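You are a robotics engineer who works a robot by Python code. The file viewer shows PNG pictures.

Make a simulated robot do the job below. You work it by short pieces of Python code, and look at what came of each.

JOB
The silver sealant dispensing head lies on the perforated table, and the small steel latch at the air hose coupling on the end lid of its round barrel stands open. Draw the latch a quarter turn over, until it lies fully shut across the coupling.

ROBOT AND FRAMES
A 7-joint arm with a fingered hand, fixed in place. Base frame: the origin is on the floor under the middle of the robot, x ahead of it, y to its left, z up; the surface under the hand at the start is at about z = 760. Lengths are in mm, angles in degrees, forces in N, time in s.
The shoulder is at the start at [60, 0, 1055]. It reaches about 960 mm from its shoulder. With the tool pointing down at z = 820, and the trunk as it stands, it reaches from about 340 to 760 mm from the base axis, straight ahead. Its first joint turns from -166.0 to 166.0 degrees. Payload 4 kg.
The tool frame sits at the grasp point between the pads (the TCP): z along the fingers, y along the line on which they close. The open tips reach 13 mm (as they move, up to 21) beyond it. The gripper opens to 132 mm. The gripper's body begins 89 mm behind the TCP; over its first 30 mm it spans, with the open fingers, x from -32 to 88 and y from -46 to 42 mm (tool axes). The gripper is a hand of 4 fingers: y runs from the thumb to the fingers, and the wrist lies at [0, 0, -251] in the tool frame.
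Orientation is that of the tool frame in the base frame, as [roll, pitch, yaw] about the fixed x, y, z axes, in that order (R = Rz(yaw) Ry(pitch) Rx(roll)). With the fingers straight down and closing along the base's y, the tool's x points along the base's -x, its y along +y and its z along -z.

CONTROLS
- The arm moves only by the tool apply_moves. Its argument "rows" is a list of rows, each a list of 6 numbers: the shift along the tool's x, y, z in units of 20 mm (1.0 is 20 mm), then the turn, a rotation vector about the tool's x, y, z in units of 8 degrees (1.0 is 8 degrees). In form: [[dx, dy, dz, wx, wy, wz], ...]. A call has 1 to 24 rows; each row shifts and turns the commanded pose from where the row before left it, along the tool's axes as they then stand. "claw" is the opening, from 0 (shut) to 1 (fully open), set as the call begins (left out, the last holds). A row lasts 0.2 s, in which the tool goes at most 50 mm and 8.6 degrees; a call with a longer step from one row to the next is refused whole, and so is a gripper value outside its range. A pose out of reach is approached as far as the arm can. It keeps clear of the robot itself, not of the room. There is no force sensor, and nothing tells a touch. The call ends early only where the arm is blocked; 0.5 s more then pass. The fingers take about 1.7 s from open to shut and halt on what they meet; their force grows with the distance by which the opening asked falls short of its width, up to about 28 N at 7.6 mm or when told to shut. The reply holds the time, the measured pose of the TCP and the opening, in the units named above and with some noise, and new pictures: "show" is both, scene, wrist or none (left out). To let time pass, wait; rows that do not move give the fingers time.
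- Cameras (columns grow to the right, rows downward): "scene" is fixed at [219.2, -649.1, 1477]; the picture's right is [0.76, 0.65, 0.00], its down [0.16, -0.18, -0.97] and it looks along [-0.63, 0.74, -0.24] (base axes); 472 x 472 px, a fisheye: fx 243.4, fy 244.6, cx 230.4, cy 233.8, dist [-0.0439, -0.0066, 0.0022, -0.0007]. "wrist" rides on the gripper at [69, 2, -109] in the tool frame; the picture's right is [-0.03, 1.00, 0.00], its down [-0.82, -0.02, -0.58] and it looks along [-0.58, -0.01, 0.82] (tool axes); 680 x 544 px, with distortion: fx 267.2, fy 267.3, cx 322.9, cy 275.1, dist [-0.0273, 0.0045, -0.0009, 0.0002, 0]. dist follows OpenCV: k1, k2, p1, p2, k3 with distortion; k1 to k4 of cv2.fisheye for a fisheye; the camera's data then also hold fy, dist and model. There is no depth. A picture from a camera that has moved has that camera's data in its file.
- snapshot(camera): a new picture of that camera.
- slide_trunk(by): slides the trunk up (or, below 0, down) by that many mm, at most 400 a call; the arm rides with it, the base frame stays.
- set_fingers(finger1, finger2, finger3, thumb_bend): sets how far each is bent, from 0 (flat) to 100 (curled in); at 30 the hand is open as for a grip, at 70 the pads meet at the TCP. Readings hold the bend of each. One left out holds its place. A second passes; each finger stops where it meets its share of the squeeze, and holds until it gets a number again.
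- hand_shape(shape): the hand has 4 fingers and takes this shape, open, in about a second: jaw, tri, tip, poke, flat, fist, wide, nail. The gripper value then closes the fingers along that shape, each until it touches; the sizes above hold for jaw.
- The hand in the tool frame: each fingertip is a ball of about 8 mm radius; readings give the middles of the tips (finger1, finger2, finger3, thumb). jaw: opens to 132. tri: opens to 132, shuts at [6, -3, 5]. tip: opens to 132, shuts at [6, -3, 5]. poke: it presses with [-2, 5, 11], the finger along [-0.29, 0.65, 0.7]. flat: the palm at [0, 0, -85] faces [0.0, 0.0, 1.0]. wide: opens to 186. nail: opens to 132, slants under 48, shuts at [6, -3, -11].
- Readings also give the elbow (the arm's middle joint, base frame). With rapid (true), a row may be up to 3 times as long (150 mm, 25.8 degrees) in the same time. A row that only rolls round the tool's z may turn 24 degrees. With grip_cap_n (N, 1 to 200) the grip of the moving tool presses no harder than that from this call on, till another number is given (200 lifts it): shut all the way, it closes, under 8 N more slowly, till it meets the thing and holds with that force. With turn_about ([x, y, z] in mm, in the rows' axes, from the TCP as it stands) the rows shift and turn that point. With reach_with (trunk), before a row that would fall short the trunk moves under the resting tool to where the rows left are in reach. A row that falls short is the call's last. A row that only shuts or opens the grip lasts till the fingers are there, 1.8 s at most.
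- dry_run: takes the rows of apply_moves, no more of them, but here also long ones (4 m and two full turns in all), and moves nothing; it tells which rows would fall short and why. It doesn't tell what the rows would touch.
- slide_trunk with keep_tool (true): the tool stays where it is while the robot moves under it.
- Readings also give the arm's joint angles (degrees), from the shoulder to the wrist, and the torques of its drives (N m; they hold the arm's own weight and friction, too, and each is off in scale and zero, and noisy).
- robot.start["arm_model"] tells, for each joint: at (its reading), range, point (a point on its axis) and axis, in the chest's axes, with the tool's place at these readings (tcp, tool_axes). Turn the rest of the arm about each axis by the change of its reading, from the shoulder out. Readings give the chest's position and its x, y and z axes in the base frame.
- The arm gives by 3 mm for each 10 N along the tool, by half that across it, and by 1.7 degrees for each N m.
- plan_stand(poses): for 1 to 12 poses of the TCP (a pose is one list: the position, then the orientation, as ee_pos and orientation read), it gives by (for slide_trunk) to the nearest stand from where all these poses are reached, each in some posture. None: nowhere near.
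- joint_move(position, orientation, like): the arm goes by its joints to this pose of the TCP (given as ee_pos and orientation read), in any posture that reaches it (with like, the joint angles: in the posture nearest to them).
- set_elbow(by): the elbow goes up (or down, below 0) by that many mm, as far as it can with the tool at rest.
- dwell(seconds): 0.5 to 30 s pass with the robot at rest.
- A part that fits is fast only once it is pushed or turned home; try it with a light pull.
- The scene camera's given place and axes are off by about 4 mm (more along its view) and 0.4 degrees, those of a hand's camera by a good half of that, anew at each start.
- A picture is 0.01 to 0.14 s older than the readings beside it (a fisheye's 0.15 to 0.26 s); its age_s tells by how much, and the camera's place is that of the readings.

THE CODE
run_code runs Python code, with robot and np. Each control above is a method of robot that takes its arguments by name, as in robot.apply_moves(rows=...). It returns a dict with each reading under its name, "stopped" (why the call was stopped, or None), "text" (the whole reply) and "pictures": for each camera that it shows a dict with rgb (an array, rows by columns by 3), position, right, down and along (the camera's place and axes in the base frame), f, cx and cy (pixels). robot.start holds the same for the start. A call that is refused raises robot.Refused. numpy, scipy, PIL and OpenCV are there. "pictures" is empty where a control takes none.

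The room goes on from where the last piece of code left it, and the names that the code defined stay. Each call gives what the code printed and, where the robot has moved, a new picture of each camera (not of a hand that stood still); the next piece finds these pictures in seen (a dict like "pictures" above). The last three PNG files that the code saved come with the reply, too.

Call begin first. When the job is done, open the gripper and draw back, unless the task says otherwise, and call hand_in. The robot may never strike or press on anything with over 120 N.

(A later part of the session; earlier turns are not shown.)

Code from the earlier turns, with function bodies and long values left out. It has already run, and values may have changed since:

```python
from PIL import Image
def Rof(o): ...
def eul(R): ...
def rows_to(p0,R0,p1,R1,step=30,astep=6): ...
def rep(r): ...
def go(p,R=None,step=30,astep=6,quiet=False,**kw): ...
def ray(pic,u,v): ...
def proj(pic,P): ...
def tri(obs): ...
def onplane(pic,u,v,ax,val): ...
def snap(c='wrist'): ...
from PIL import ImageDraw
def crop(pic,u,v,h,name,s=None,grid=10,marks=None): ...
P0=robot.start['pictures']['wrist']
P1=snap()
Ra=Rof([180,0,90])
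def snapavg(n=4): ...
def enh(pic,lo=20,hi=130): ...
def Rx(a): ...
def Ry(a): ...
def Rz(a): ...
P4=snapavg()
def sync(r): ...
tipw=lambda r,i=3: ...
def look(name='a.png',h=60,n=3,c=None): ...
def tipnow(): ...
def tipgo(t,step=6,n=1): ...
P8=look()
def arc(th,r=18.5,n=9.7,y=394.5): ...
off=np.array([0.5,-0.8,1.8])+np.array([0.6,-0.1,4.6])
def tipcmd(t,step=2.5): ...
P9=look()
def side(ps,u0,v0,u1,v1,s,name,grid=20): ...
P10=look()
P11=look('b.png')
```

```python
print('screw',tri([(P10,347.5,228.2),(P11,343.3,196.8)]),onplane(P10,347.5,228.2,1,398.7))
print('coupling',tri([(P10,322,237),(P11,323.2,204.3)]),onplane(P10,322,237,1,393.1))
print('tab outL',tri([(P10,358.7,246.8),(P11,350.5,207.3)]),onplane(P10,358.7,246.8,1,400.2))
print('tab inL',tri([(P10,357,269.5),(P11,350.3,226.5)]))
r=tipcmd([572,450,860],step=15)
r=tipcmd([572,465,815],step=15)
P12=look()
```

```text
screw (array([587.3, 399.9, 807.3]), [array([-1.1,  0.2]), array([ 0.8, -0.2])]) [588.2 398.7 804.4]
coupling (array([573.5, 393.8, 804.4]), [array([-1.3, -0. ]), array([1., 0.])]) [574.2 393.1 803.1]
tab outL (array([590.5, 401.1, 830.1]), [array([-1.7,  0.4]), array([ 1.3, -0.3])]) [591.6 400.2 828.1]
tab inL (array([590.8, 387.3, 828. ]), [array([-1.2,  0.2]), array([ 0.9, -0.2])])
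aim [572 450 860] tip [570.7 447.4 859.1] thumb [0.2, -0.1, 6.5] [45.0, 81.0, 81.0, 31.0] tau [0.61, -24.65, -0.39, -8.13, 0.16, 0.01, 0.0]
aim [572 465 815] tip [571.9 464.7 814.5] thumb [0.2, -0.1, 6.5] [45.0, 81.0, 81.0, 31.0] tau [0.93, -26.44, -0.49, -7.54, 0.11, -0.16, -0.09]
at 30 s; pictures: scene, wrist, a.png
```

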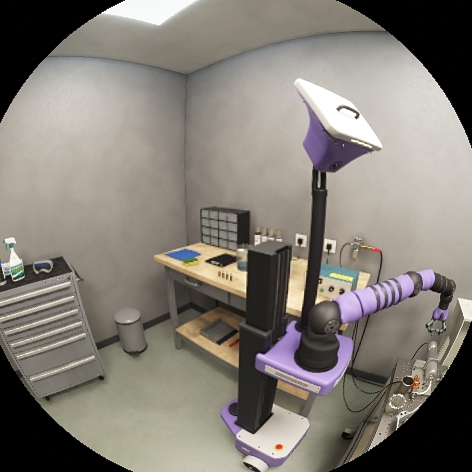

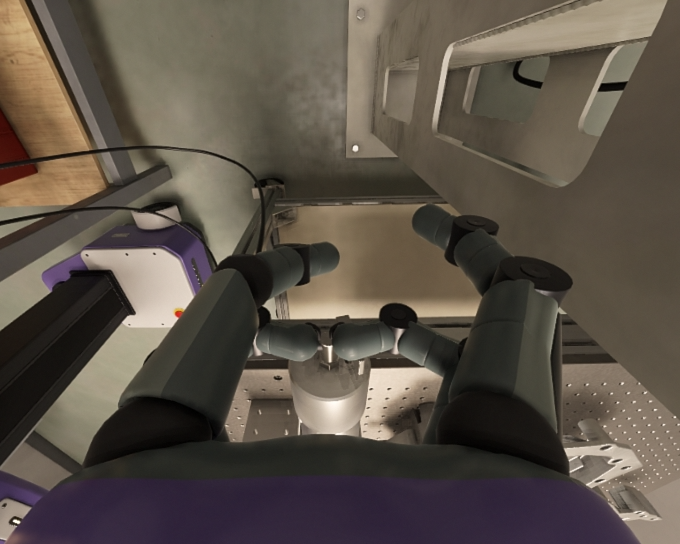

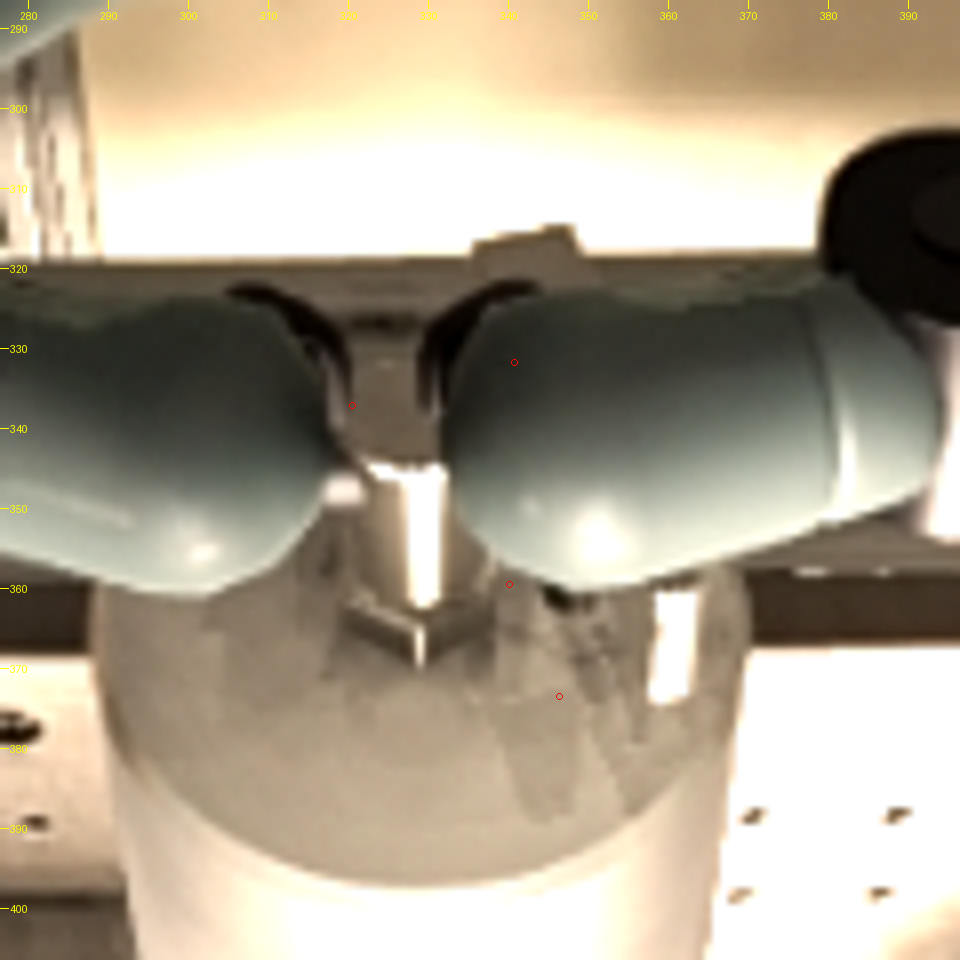

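```python
C=np.array([588.0,805.0])
def arc(th,r=18.5,n=9.6,y=394.5):
    t=np.radians(th); return np.array([C[0]+r*np.sin(t)-n*np.cos(t),y,C[1]+r*np.cos(t)+n*np.sin(t)])
def look(name='a.png',h=60,n=3,c=None):
    P=snapavg(n)
    m=proj(P,[[C[0],398.7,C[1]],[C[0]-13.9,393.1,C[1]-1]])
    cc=proj(P,[C[0],395,812])[0] if c is None else c
    crop(enh(P,10,170),*cc,h,name,marks=m); return P
r=tipcmd([574,450,860],step=15)
r=tipcmd([574,394.5,855],step=12)
r=tipcmd([576,394.5,831],step=5)
r=tipcmd([580,394.5,831])
P13=look('b.png')
for th,rr in [(12.5,24.5),(20,23.3),(28,22),(36,21)]: r=tipcmd(arc(th,rr),step=1.5)
P14=look()
```

```text
aim [574 450 860] tip [573.4 448.  860.2] thumb [0.2, -0.1, 6.5] [45.0, 81.0, 81.0, 31.0] tau [0.58, -25.76, -0.7, -8.17, 0.07, -0.16, -0.05]
aim [574.  394.5 855. ] tip [573.  394.5 854.6] thumb [0.2, -0.1, 6.5] [45.0, 81.0, 81.0, 31.0] tau [0.5, -23.79, -0.44, -7.97, 0.09, 0.01, -0.08]
aim [576.  394.5 831. ] tip [575.2 393.5 831.1] thumb [0.2, -0.1, 6.5] [45.0, 81.0, 81.0, 31.0] tau [0.66, -24.76, -0.54, -7.24, 0.11, -0.17, -0.05]
aim [580.  394.5 831. ] tip [579.1 392.5 830.6] thumb [0.2, -0.1, 6.5] [45.0, 81.0, 81.0, 31.0] tau [0.6, -24.1, -0.3, -7.81, 0.1, -0.01, -0.11]
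aim [583.9 394.5 831. ] tip [582.7 393.4 829.9] thumb [0.2, -0.1, 6.5] [45.0, 81.0, 81.0, 31.0] tau [0.91, -24.66, -0.57, -7.65, 0.04, -0.25, -0.02]
aim [586.9 394.5 830.2] tip [587.2 393.1 830. ] thumb [0.3, -1.1, 6.8] [45.0, 81.0, 81.0, 31.0] tau [0.92, -24.21, -0.7, -7.98, 0.0, -0.23, -0.05]
aim [589.9 394.5 828.9] tip [589.4 393.4 827. ] thumb [0.3, -1.1, 6.8] [45.0, 81.0, 81.0, 31.0] tau [0.74, -24.16, -0.84, -7.89, 0.02, -0.26, -0.03]
aim [592.6 394.5 827.6] tip [590.8 394.  827. ] thumb [0.3, -1.1, 6.8] [45.0, 81.0, 81.0, 31.0] tau [1.3, -24.29, -1.05, -7.9, -0.08, -0.23, -0.07]
at 38 s; pictures: scene, wrist, b.png, a.png
```

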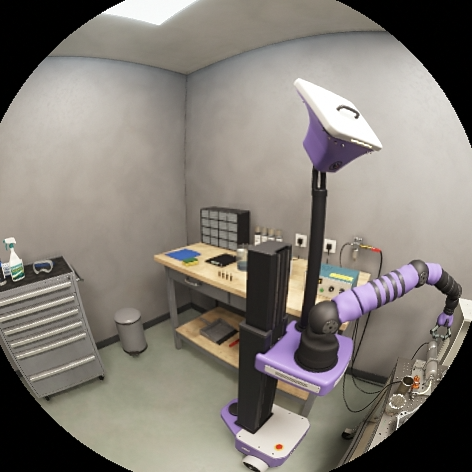

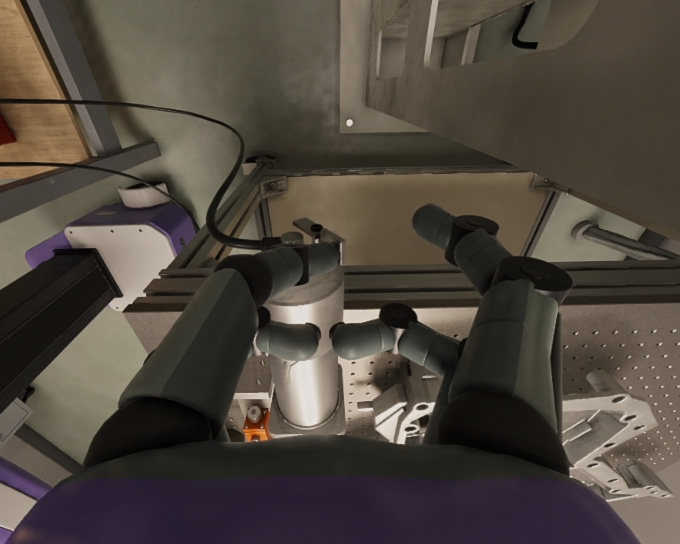

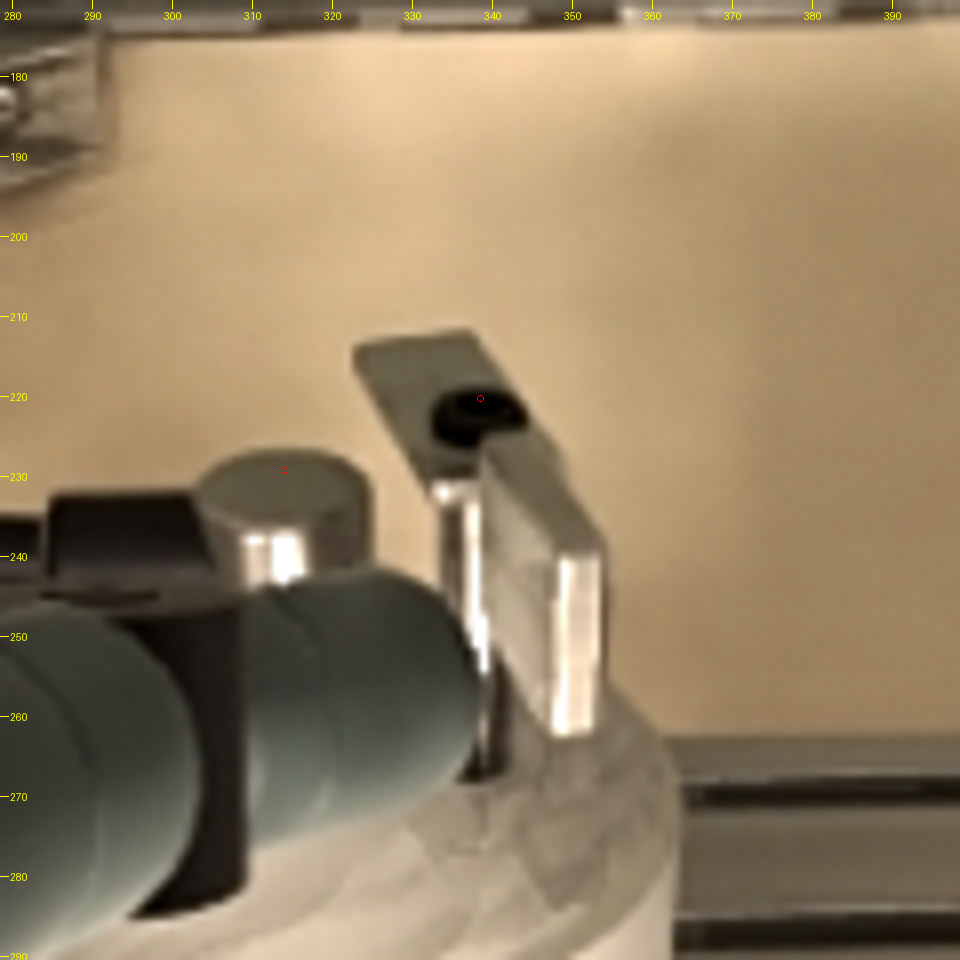

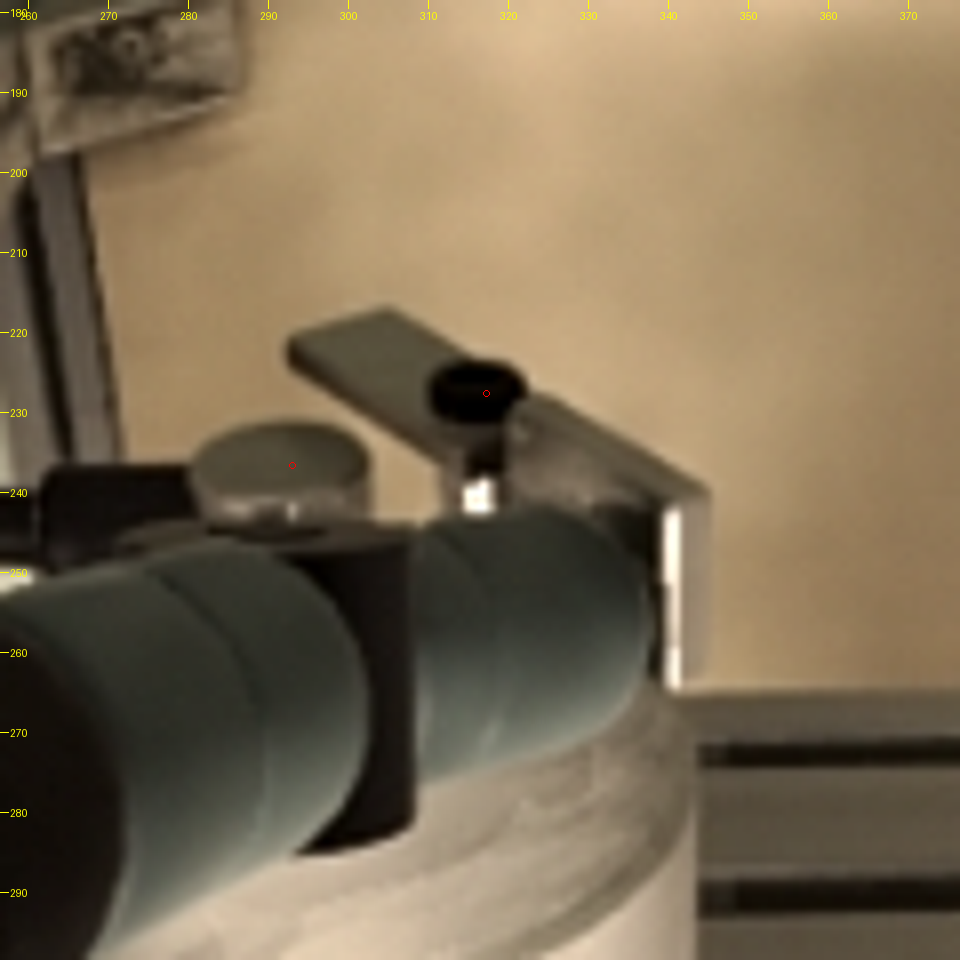

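```python
for th,rr in [(44,20.5),(52,20),(60,19.7),(68,19.5),(75,19.3)]: r=tipcmd(arc(th,rr,y=395),step=1.5)
P15=look()
```

```text
aim [595.3 395.  826.4] tip [595.  395.1 826.8] thumb [0.3, -1.1, 6.8] [45.0, 81.0, 81.0, 31.0] tau [1.04, -24.31, -0.87, -8.0, -0.05, -0.35, -0.05]
aim [597.8 395.  824.9] tip [597.7 395.  824. ] thumb [0.3, -1.1, 6.8] [45.0, 81.0, 81.0, 31.0] tau [1.31, -23.9, -0.82, -7.8, -0.04, -0.35, -0.08]
aim [600.3 395.  823.2] tip [599.7 394.3 822.5] thumb [0.3, -1.1, 6.8] [45.0, 81.0, 81.0, 31.0] tau [1.19, -23.93, -0.92, -7.56, -0.09, -0.24, -0.09]
aim [602.5 395.  821.2] tip [602.  393.7 819.4] thumb [0.3, 0.1, 6.1] [45.0, 81.0, 81.0, 31.0] tau [1.16, -23.95, -0.69, -7.69, -0.01, -0.1, -0.03]
aim [604.2 395.  819.3] tip [603.4 394.3 819.9] thumb [-0.4, -0.2, 4.9] [45.0, 81.0, 81.0, 31.0] tau [1.27, -23.75, -0.69, -6.75, -0.11, -0.21, -0.06]
at 42 s; pictures: scene, wrist, a.png
```

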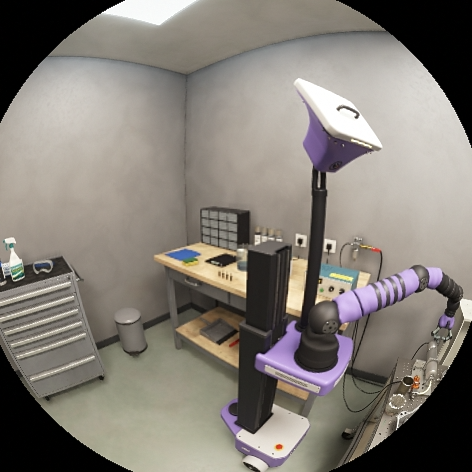

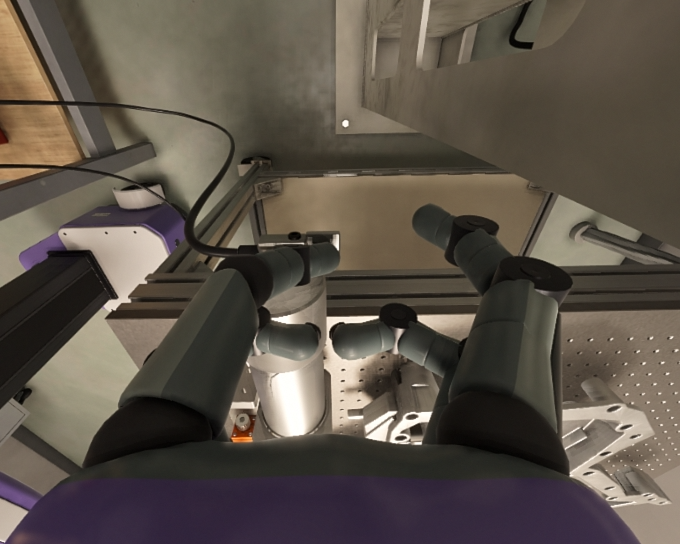

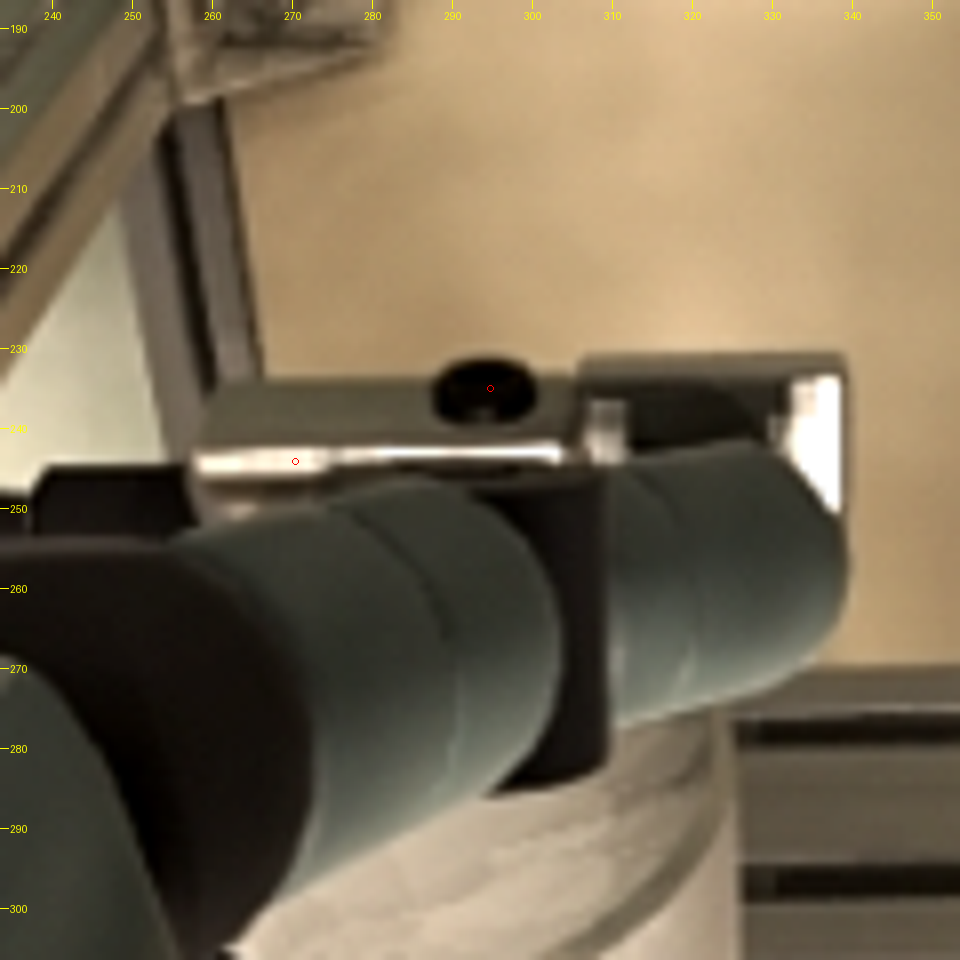

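```python
r=tipcmd([604,395,830],step=3)
P16=look('b.png')
r=tipcmd([590,410,880],step=10)
r=robot.hand_shape(shape='jaw'); r=robot.dwell(seconds=1.5); print(r['fingertips'])
r=go([560,465,870],Ra,step=20)
r=go([565,465,797],Ra,step=20)
P17=look(h=48)
```

```text
aim [604 395 830] tip [603.6 395.6 828.1] thumb [-0.4, -0.2, 4.9] [45.0, 81.0, 81.0, 31.0] tau [0.6, -24.89, -0.27, -8.05, 0.07, -0.03, 0.0]
aim [590 410 880] tip [589.6 409.1 877.7] thumb [-0.4, -0.2, 4.9] [45.0, 81.0, 81.0, 31.0] tau [0.7, -24.14, -0.7, -8.03, 0.09, 0.01, 0.0]
[[17.9, 74.3, 5.0], [-19.0, 73.6, 4.7], [-18.0, -74.3, 5.2], [18.1, -73.8, 4.8]]
pos [559.7, 464.3, 867.1] ori [-179.8, -0.1, 89.9] gap 130.9 stop None 
  q [-43.5, 66.3, -2.1, 38.9, 2.2, 74.8, 42.1] tau [0.44, -24.94, -0.7, -8.27, 0.06, 0.02, 0.0] elbow [316.0, 241.8, 1170.1]
pos [564.7, 464.8, 792.0] ori [-179.7, -0.1, 89.9] gap 130.9 stop None 
  q [-43.2, 72.7, -1.9, 38.5, 2.2, 68.9, 41.8] tau [0.6, -26.01, -0.32, -7.52, 0.11, -0.16, -0.06] elbow [324.5, 246.0, 1128.0]
at 49 s; pictures: scene, wrist, b.png, a.png
```

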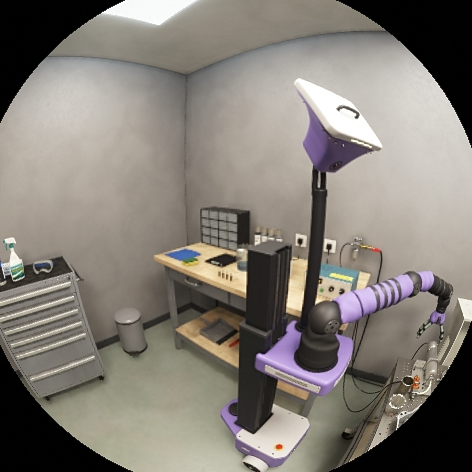

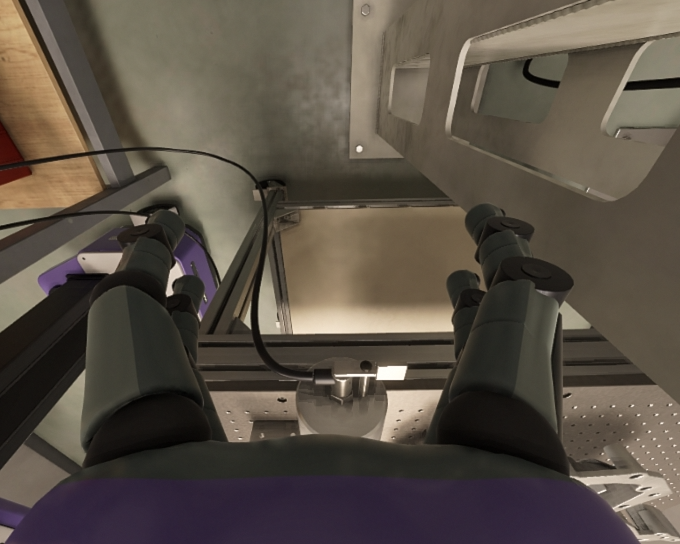

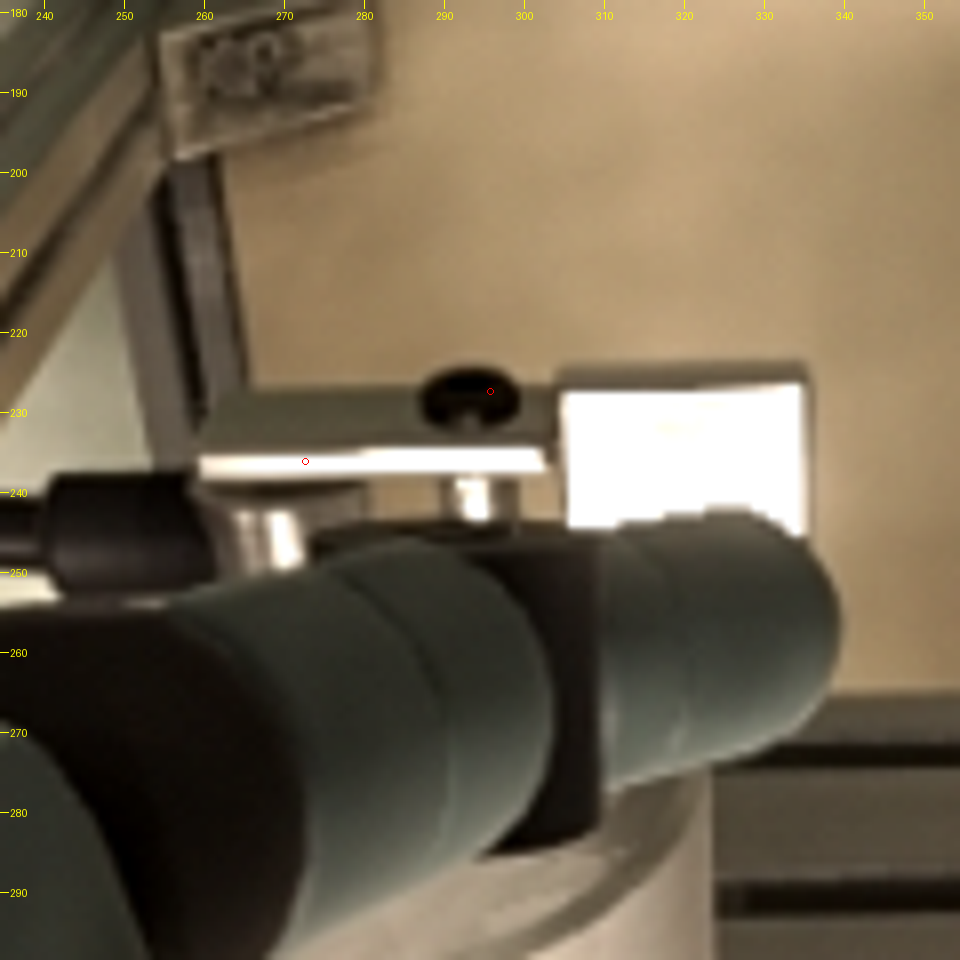

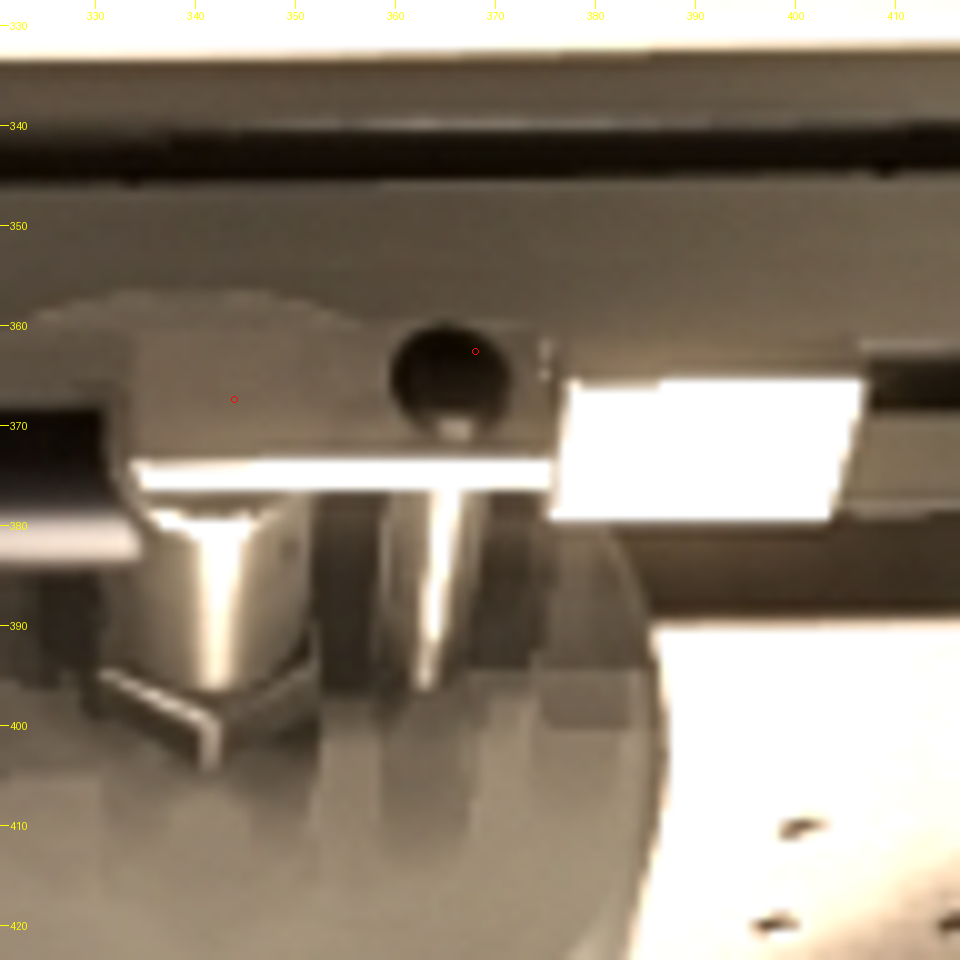

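```python
np.set_printoptions(precision=2,suppress=True)
def onlid(pic,u,v,y0,yaw):
    n=np.array([np.sin(np.radians(yaw)),np.cos(np.radians(yaw)),0]); o,d=ray(pic,u,v)
    return o+d*((np.array([587,y0,805])-o)@n)/(d@n)
g=P17['rgb'].astype(float).mean(2)
def edge(u,v0,v1):
    col=g[v0:v1,u]; d=np.abs(np.diff(col)); k=d.argmax(); w=d[max(k-1,0):k+2]; return v0+.5+(w*np.arange(max(k-1,0),max(k-1,0)+len(w))).sum()/w.sum()
for name,us,v0,v1,y0 in [('blade',range(336,374),370,376,397.4),('tab',range(379,402),376,383,386.5)]:
    pts=np.array([onlid(P17,u,edge(u,v0,v1),y0,1.3) for u in us])
    print(name,'slope deg',np.degrees(np.arctan(np.polyfit(pts[:,0],pts[:,2],1)[0])),pts[0],pts[-1])
a=onlid(P4,376.7,332.5,397.4,0); b=onlid(P4,382.5,363.5,397.4,0); print('start lean from vertical',np.degrees(np.arctan2(b[0]-a[0],b[2]-a[2])))
r=go([520,465,1000],Ra,step=25)
r=go([450,230,1060],Rof([180,0,180]))
P18=snapavg(2)
side([P1,P18],0,60,460,420,2,'a.png',grid=50)
```

```text
blade slope deg -1.371058015450618 [568.97 397.81 811.77] [590.1  397.33 811.33]
tab slope deg 0.33981808572585154 [595.13 386.32 808.13] [608.45 386.01 808.2 ]
start lean from vertical -1.1207396795113373
pos [520.5, 464.9, 995.6] ori [-179.8, -0.2, 89.9] gap 130.9 stop None 
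  q [-46.0, 53.9, -2.0, 41.6, 1.8, 84.4, 44.6] tau [0.65, -23.51, -0.36, -8.18, 0.11, 0.03, -0.03] elbow [282.5, 228.3, 1240.4]
pos [448.3, 229.2, 1058.1] ori [-179.9, 0.0, 179.9] gap 130.9 stop None 
  q [-20.6, 15.3, 12.2, 97.5, -3.5, 67.6, -56.2] tau [0.86, -14.21, 0.17, -7.34, 0.09, -0.1, -0.06] elbow [179.9, 54.1, 1402.5]
at 55 s; pictures: scene, wrist, a.png
```

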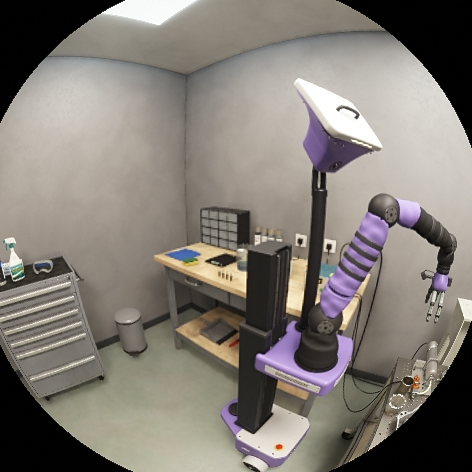

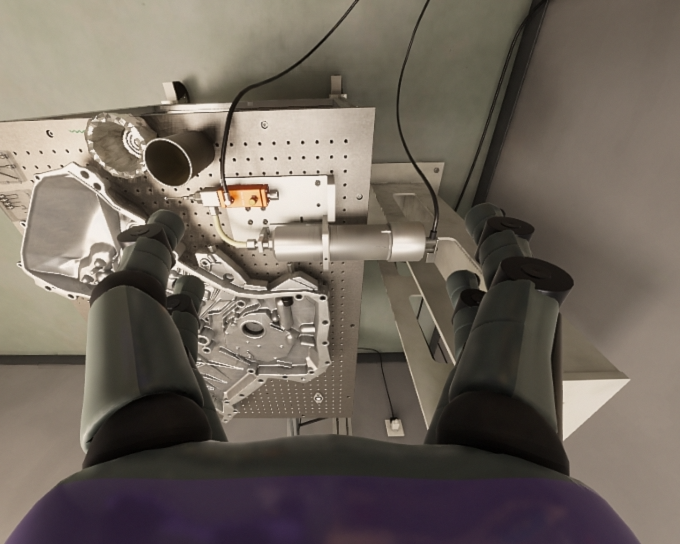

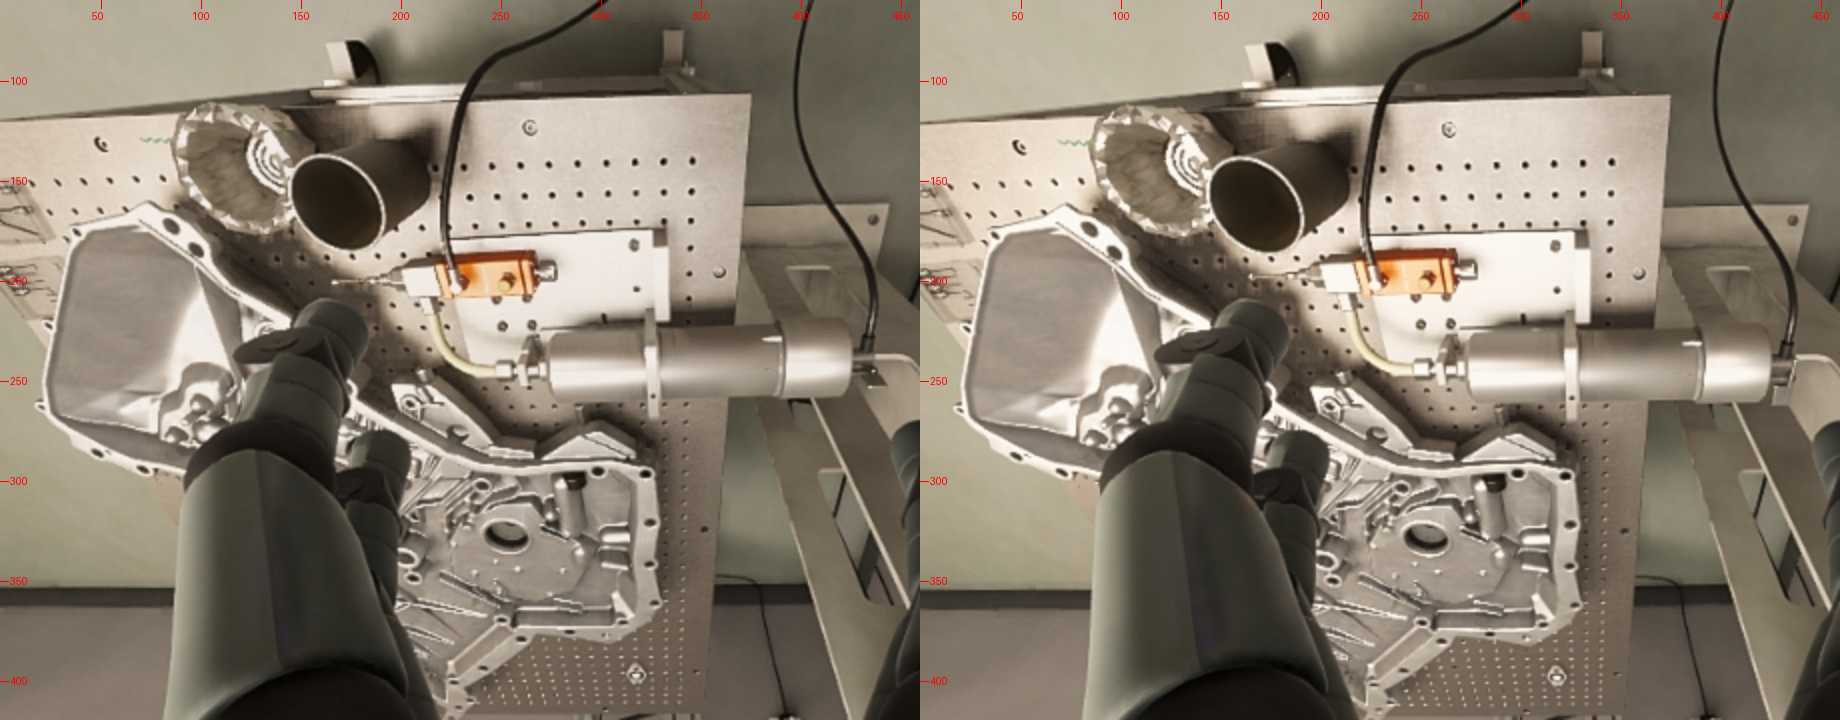

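Request:
hand_in()

```text
Handed in.
```

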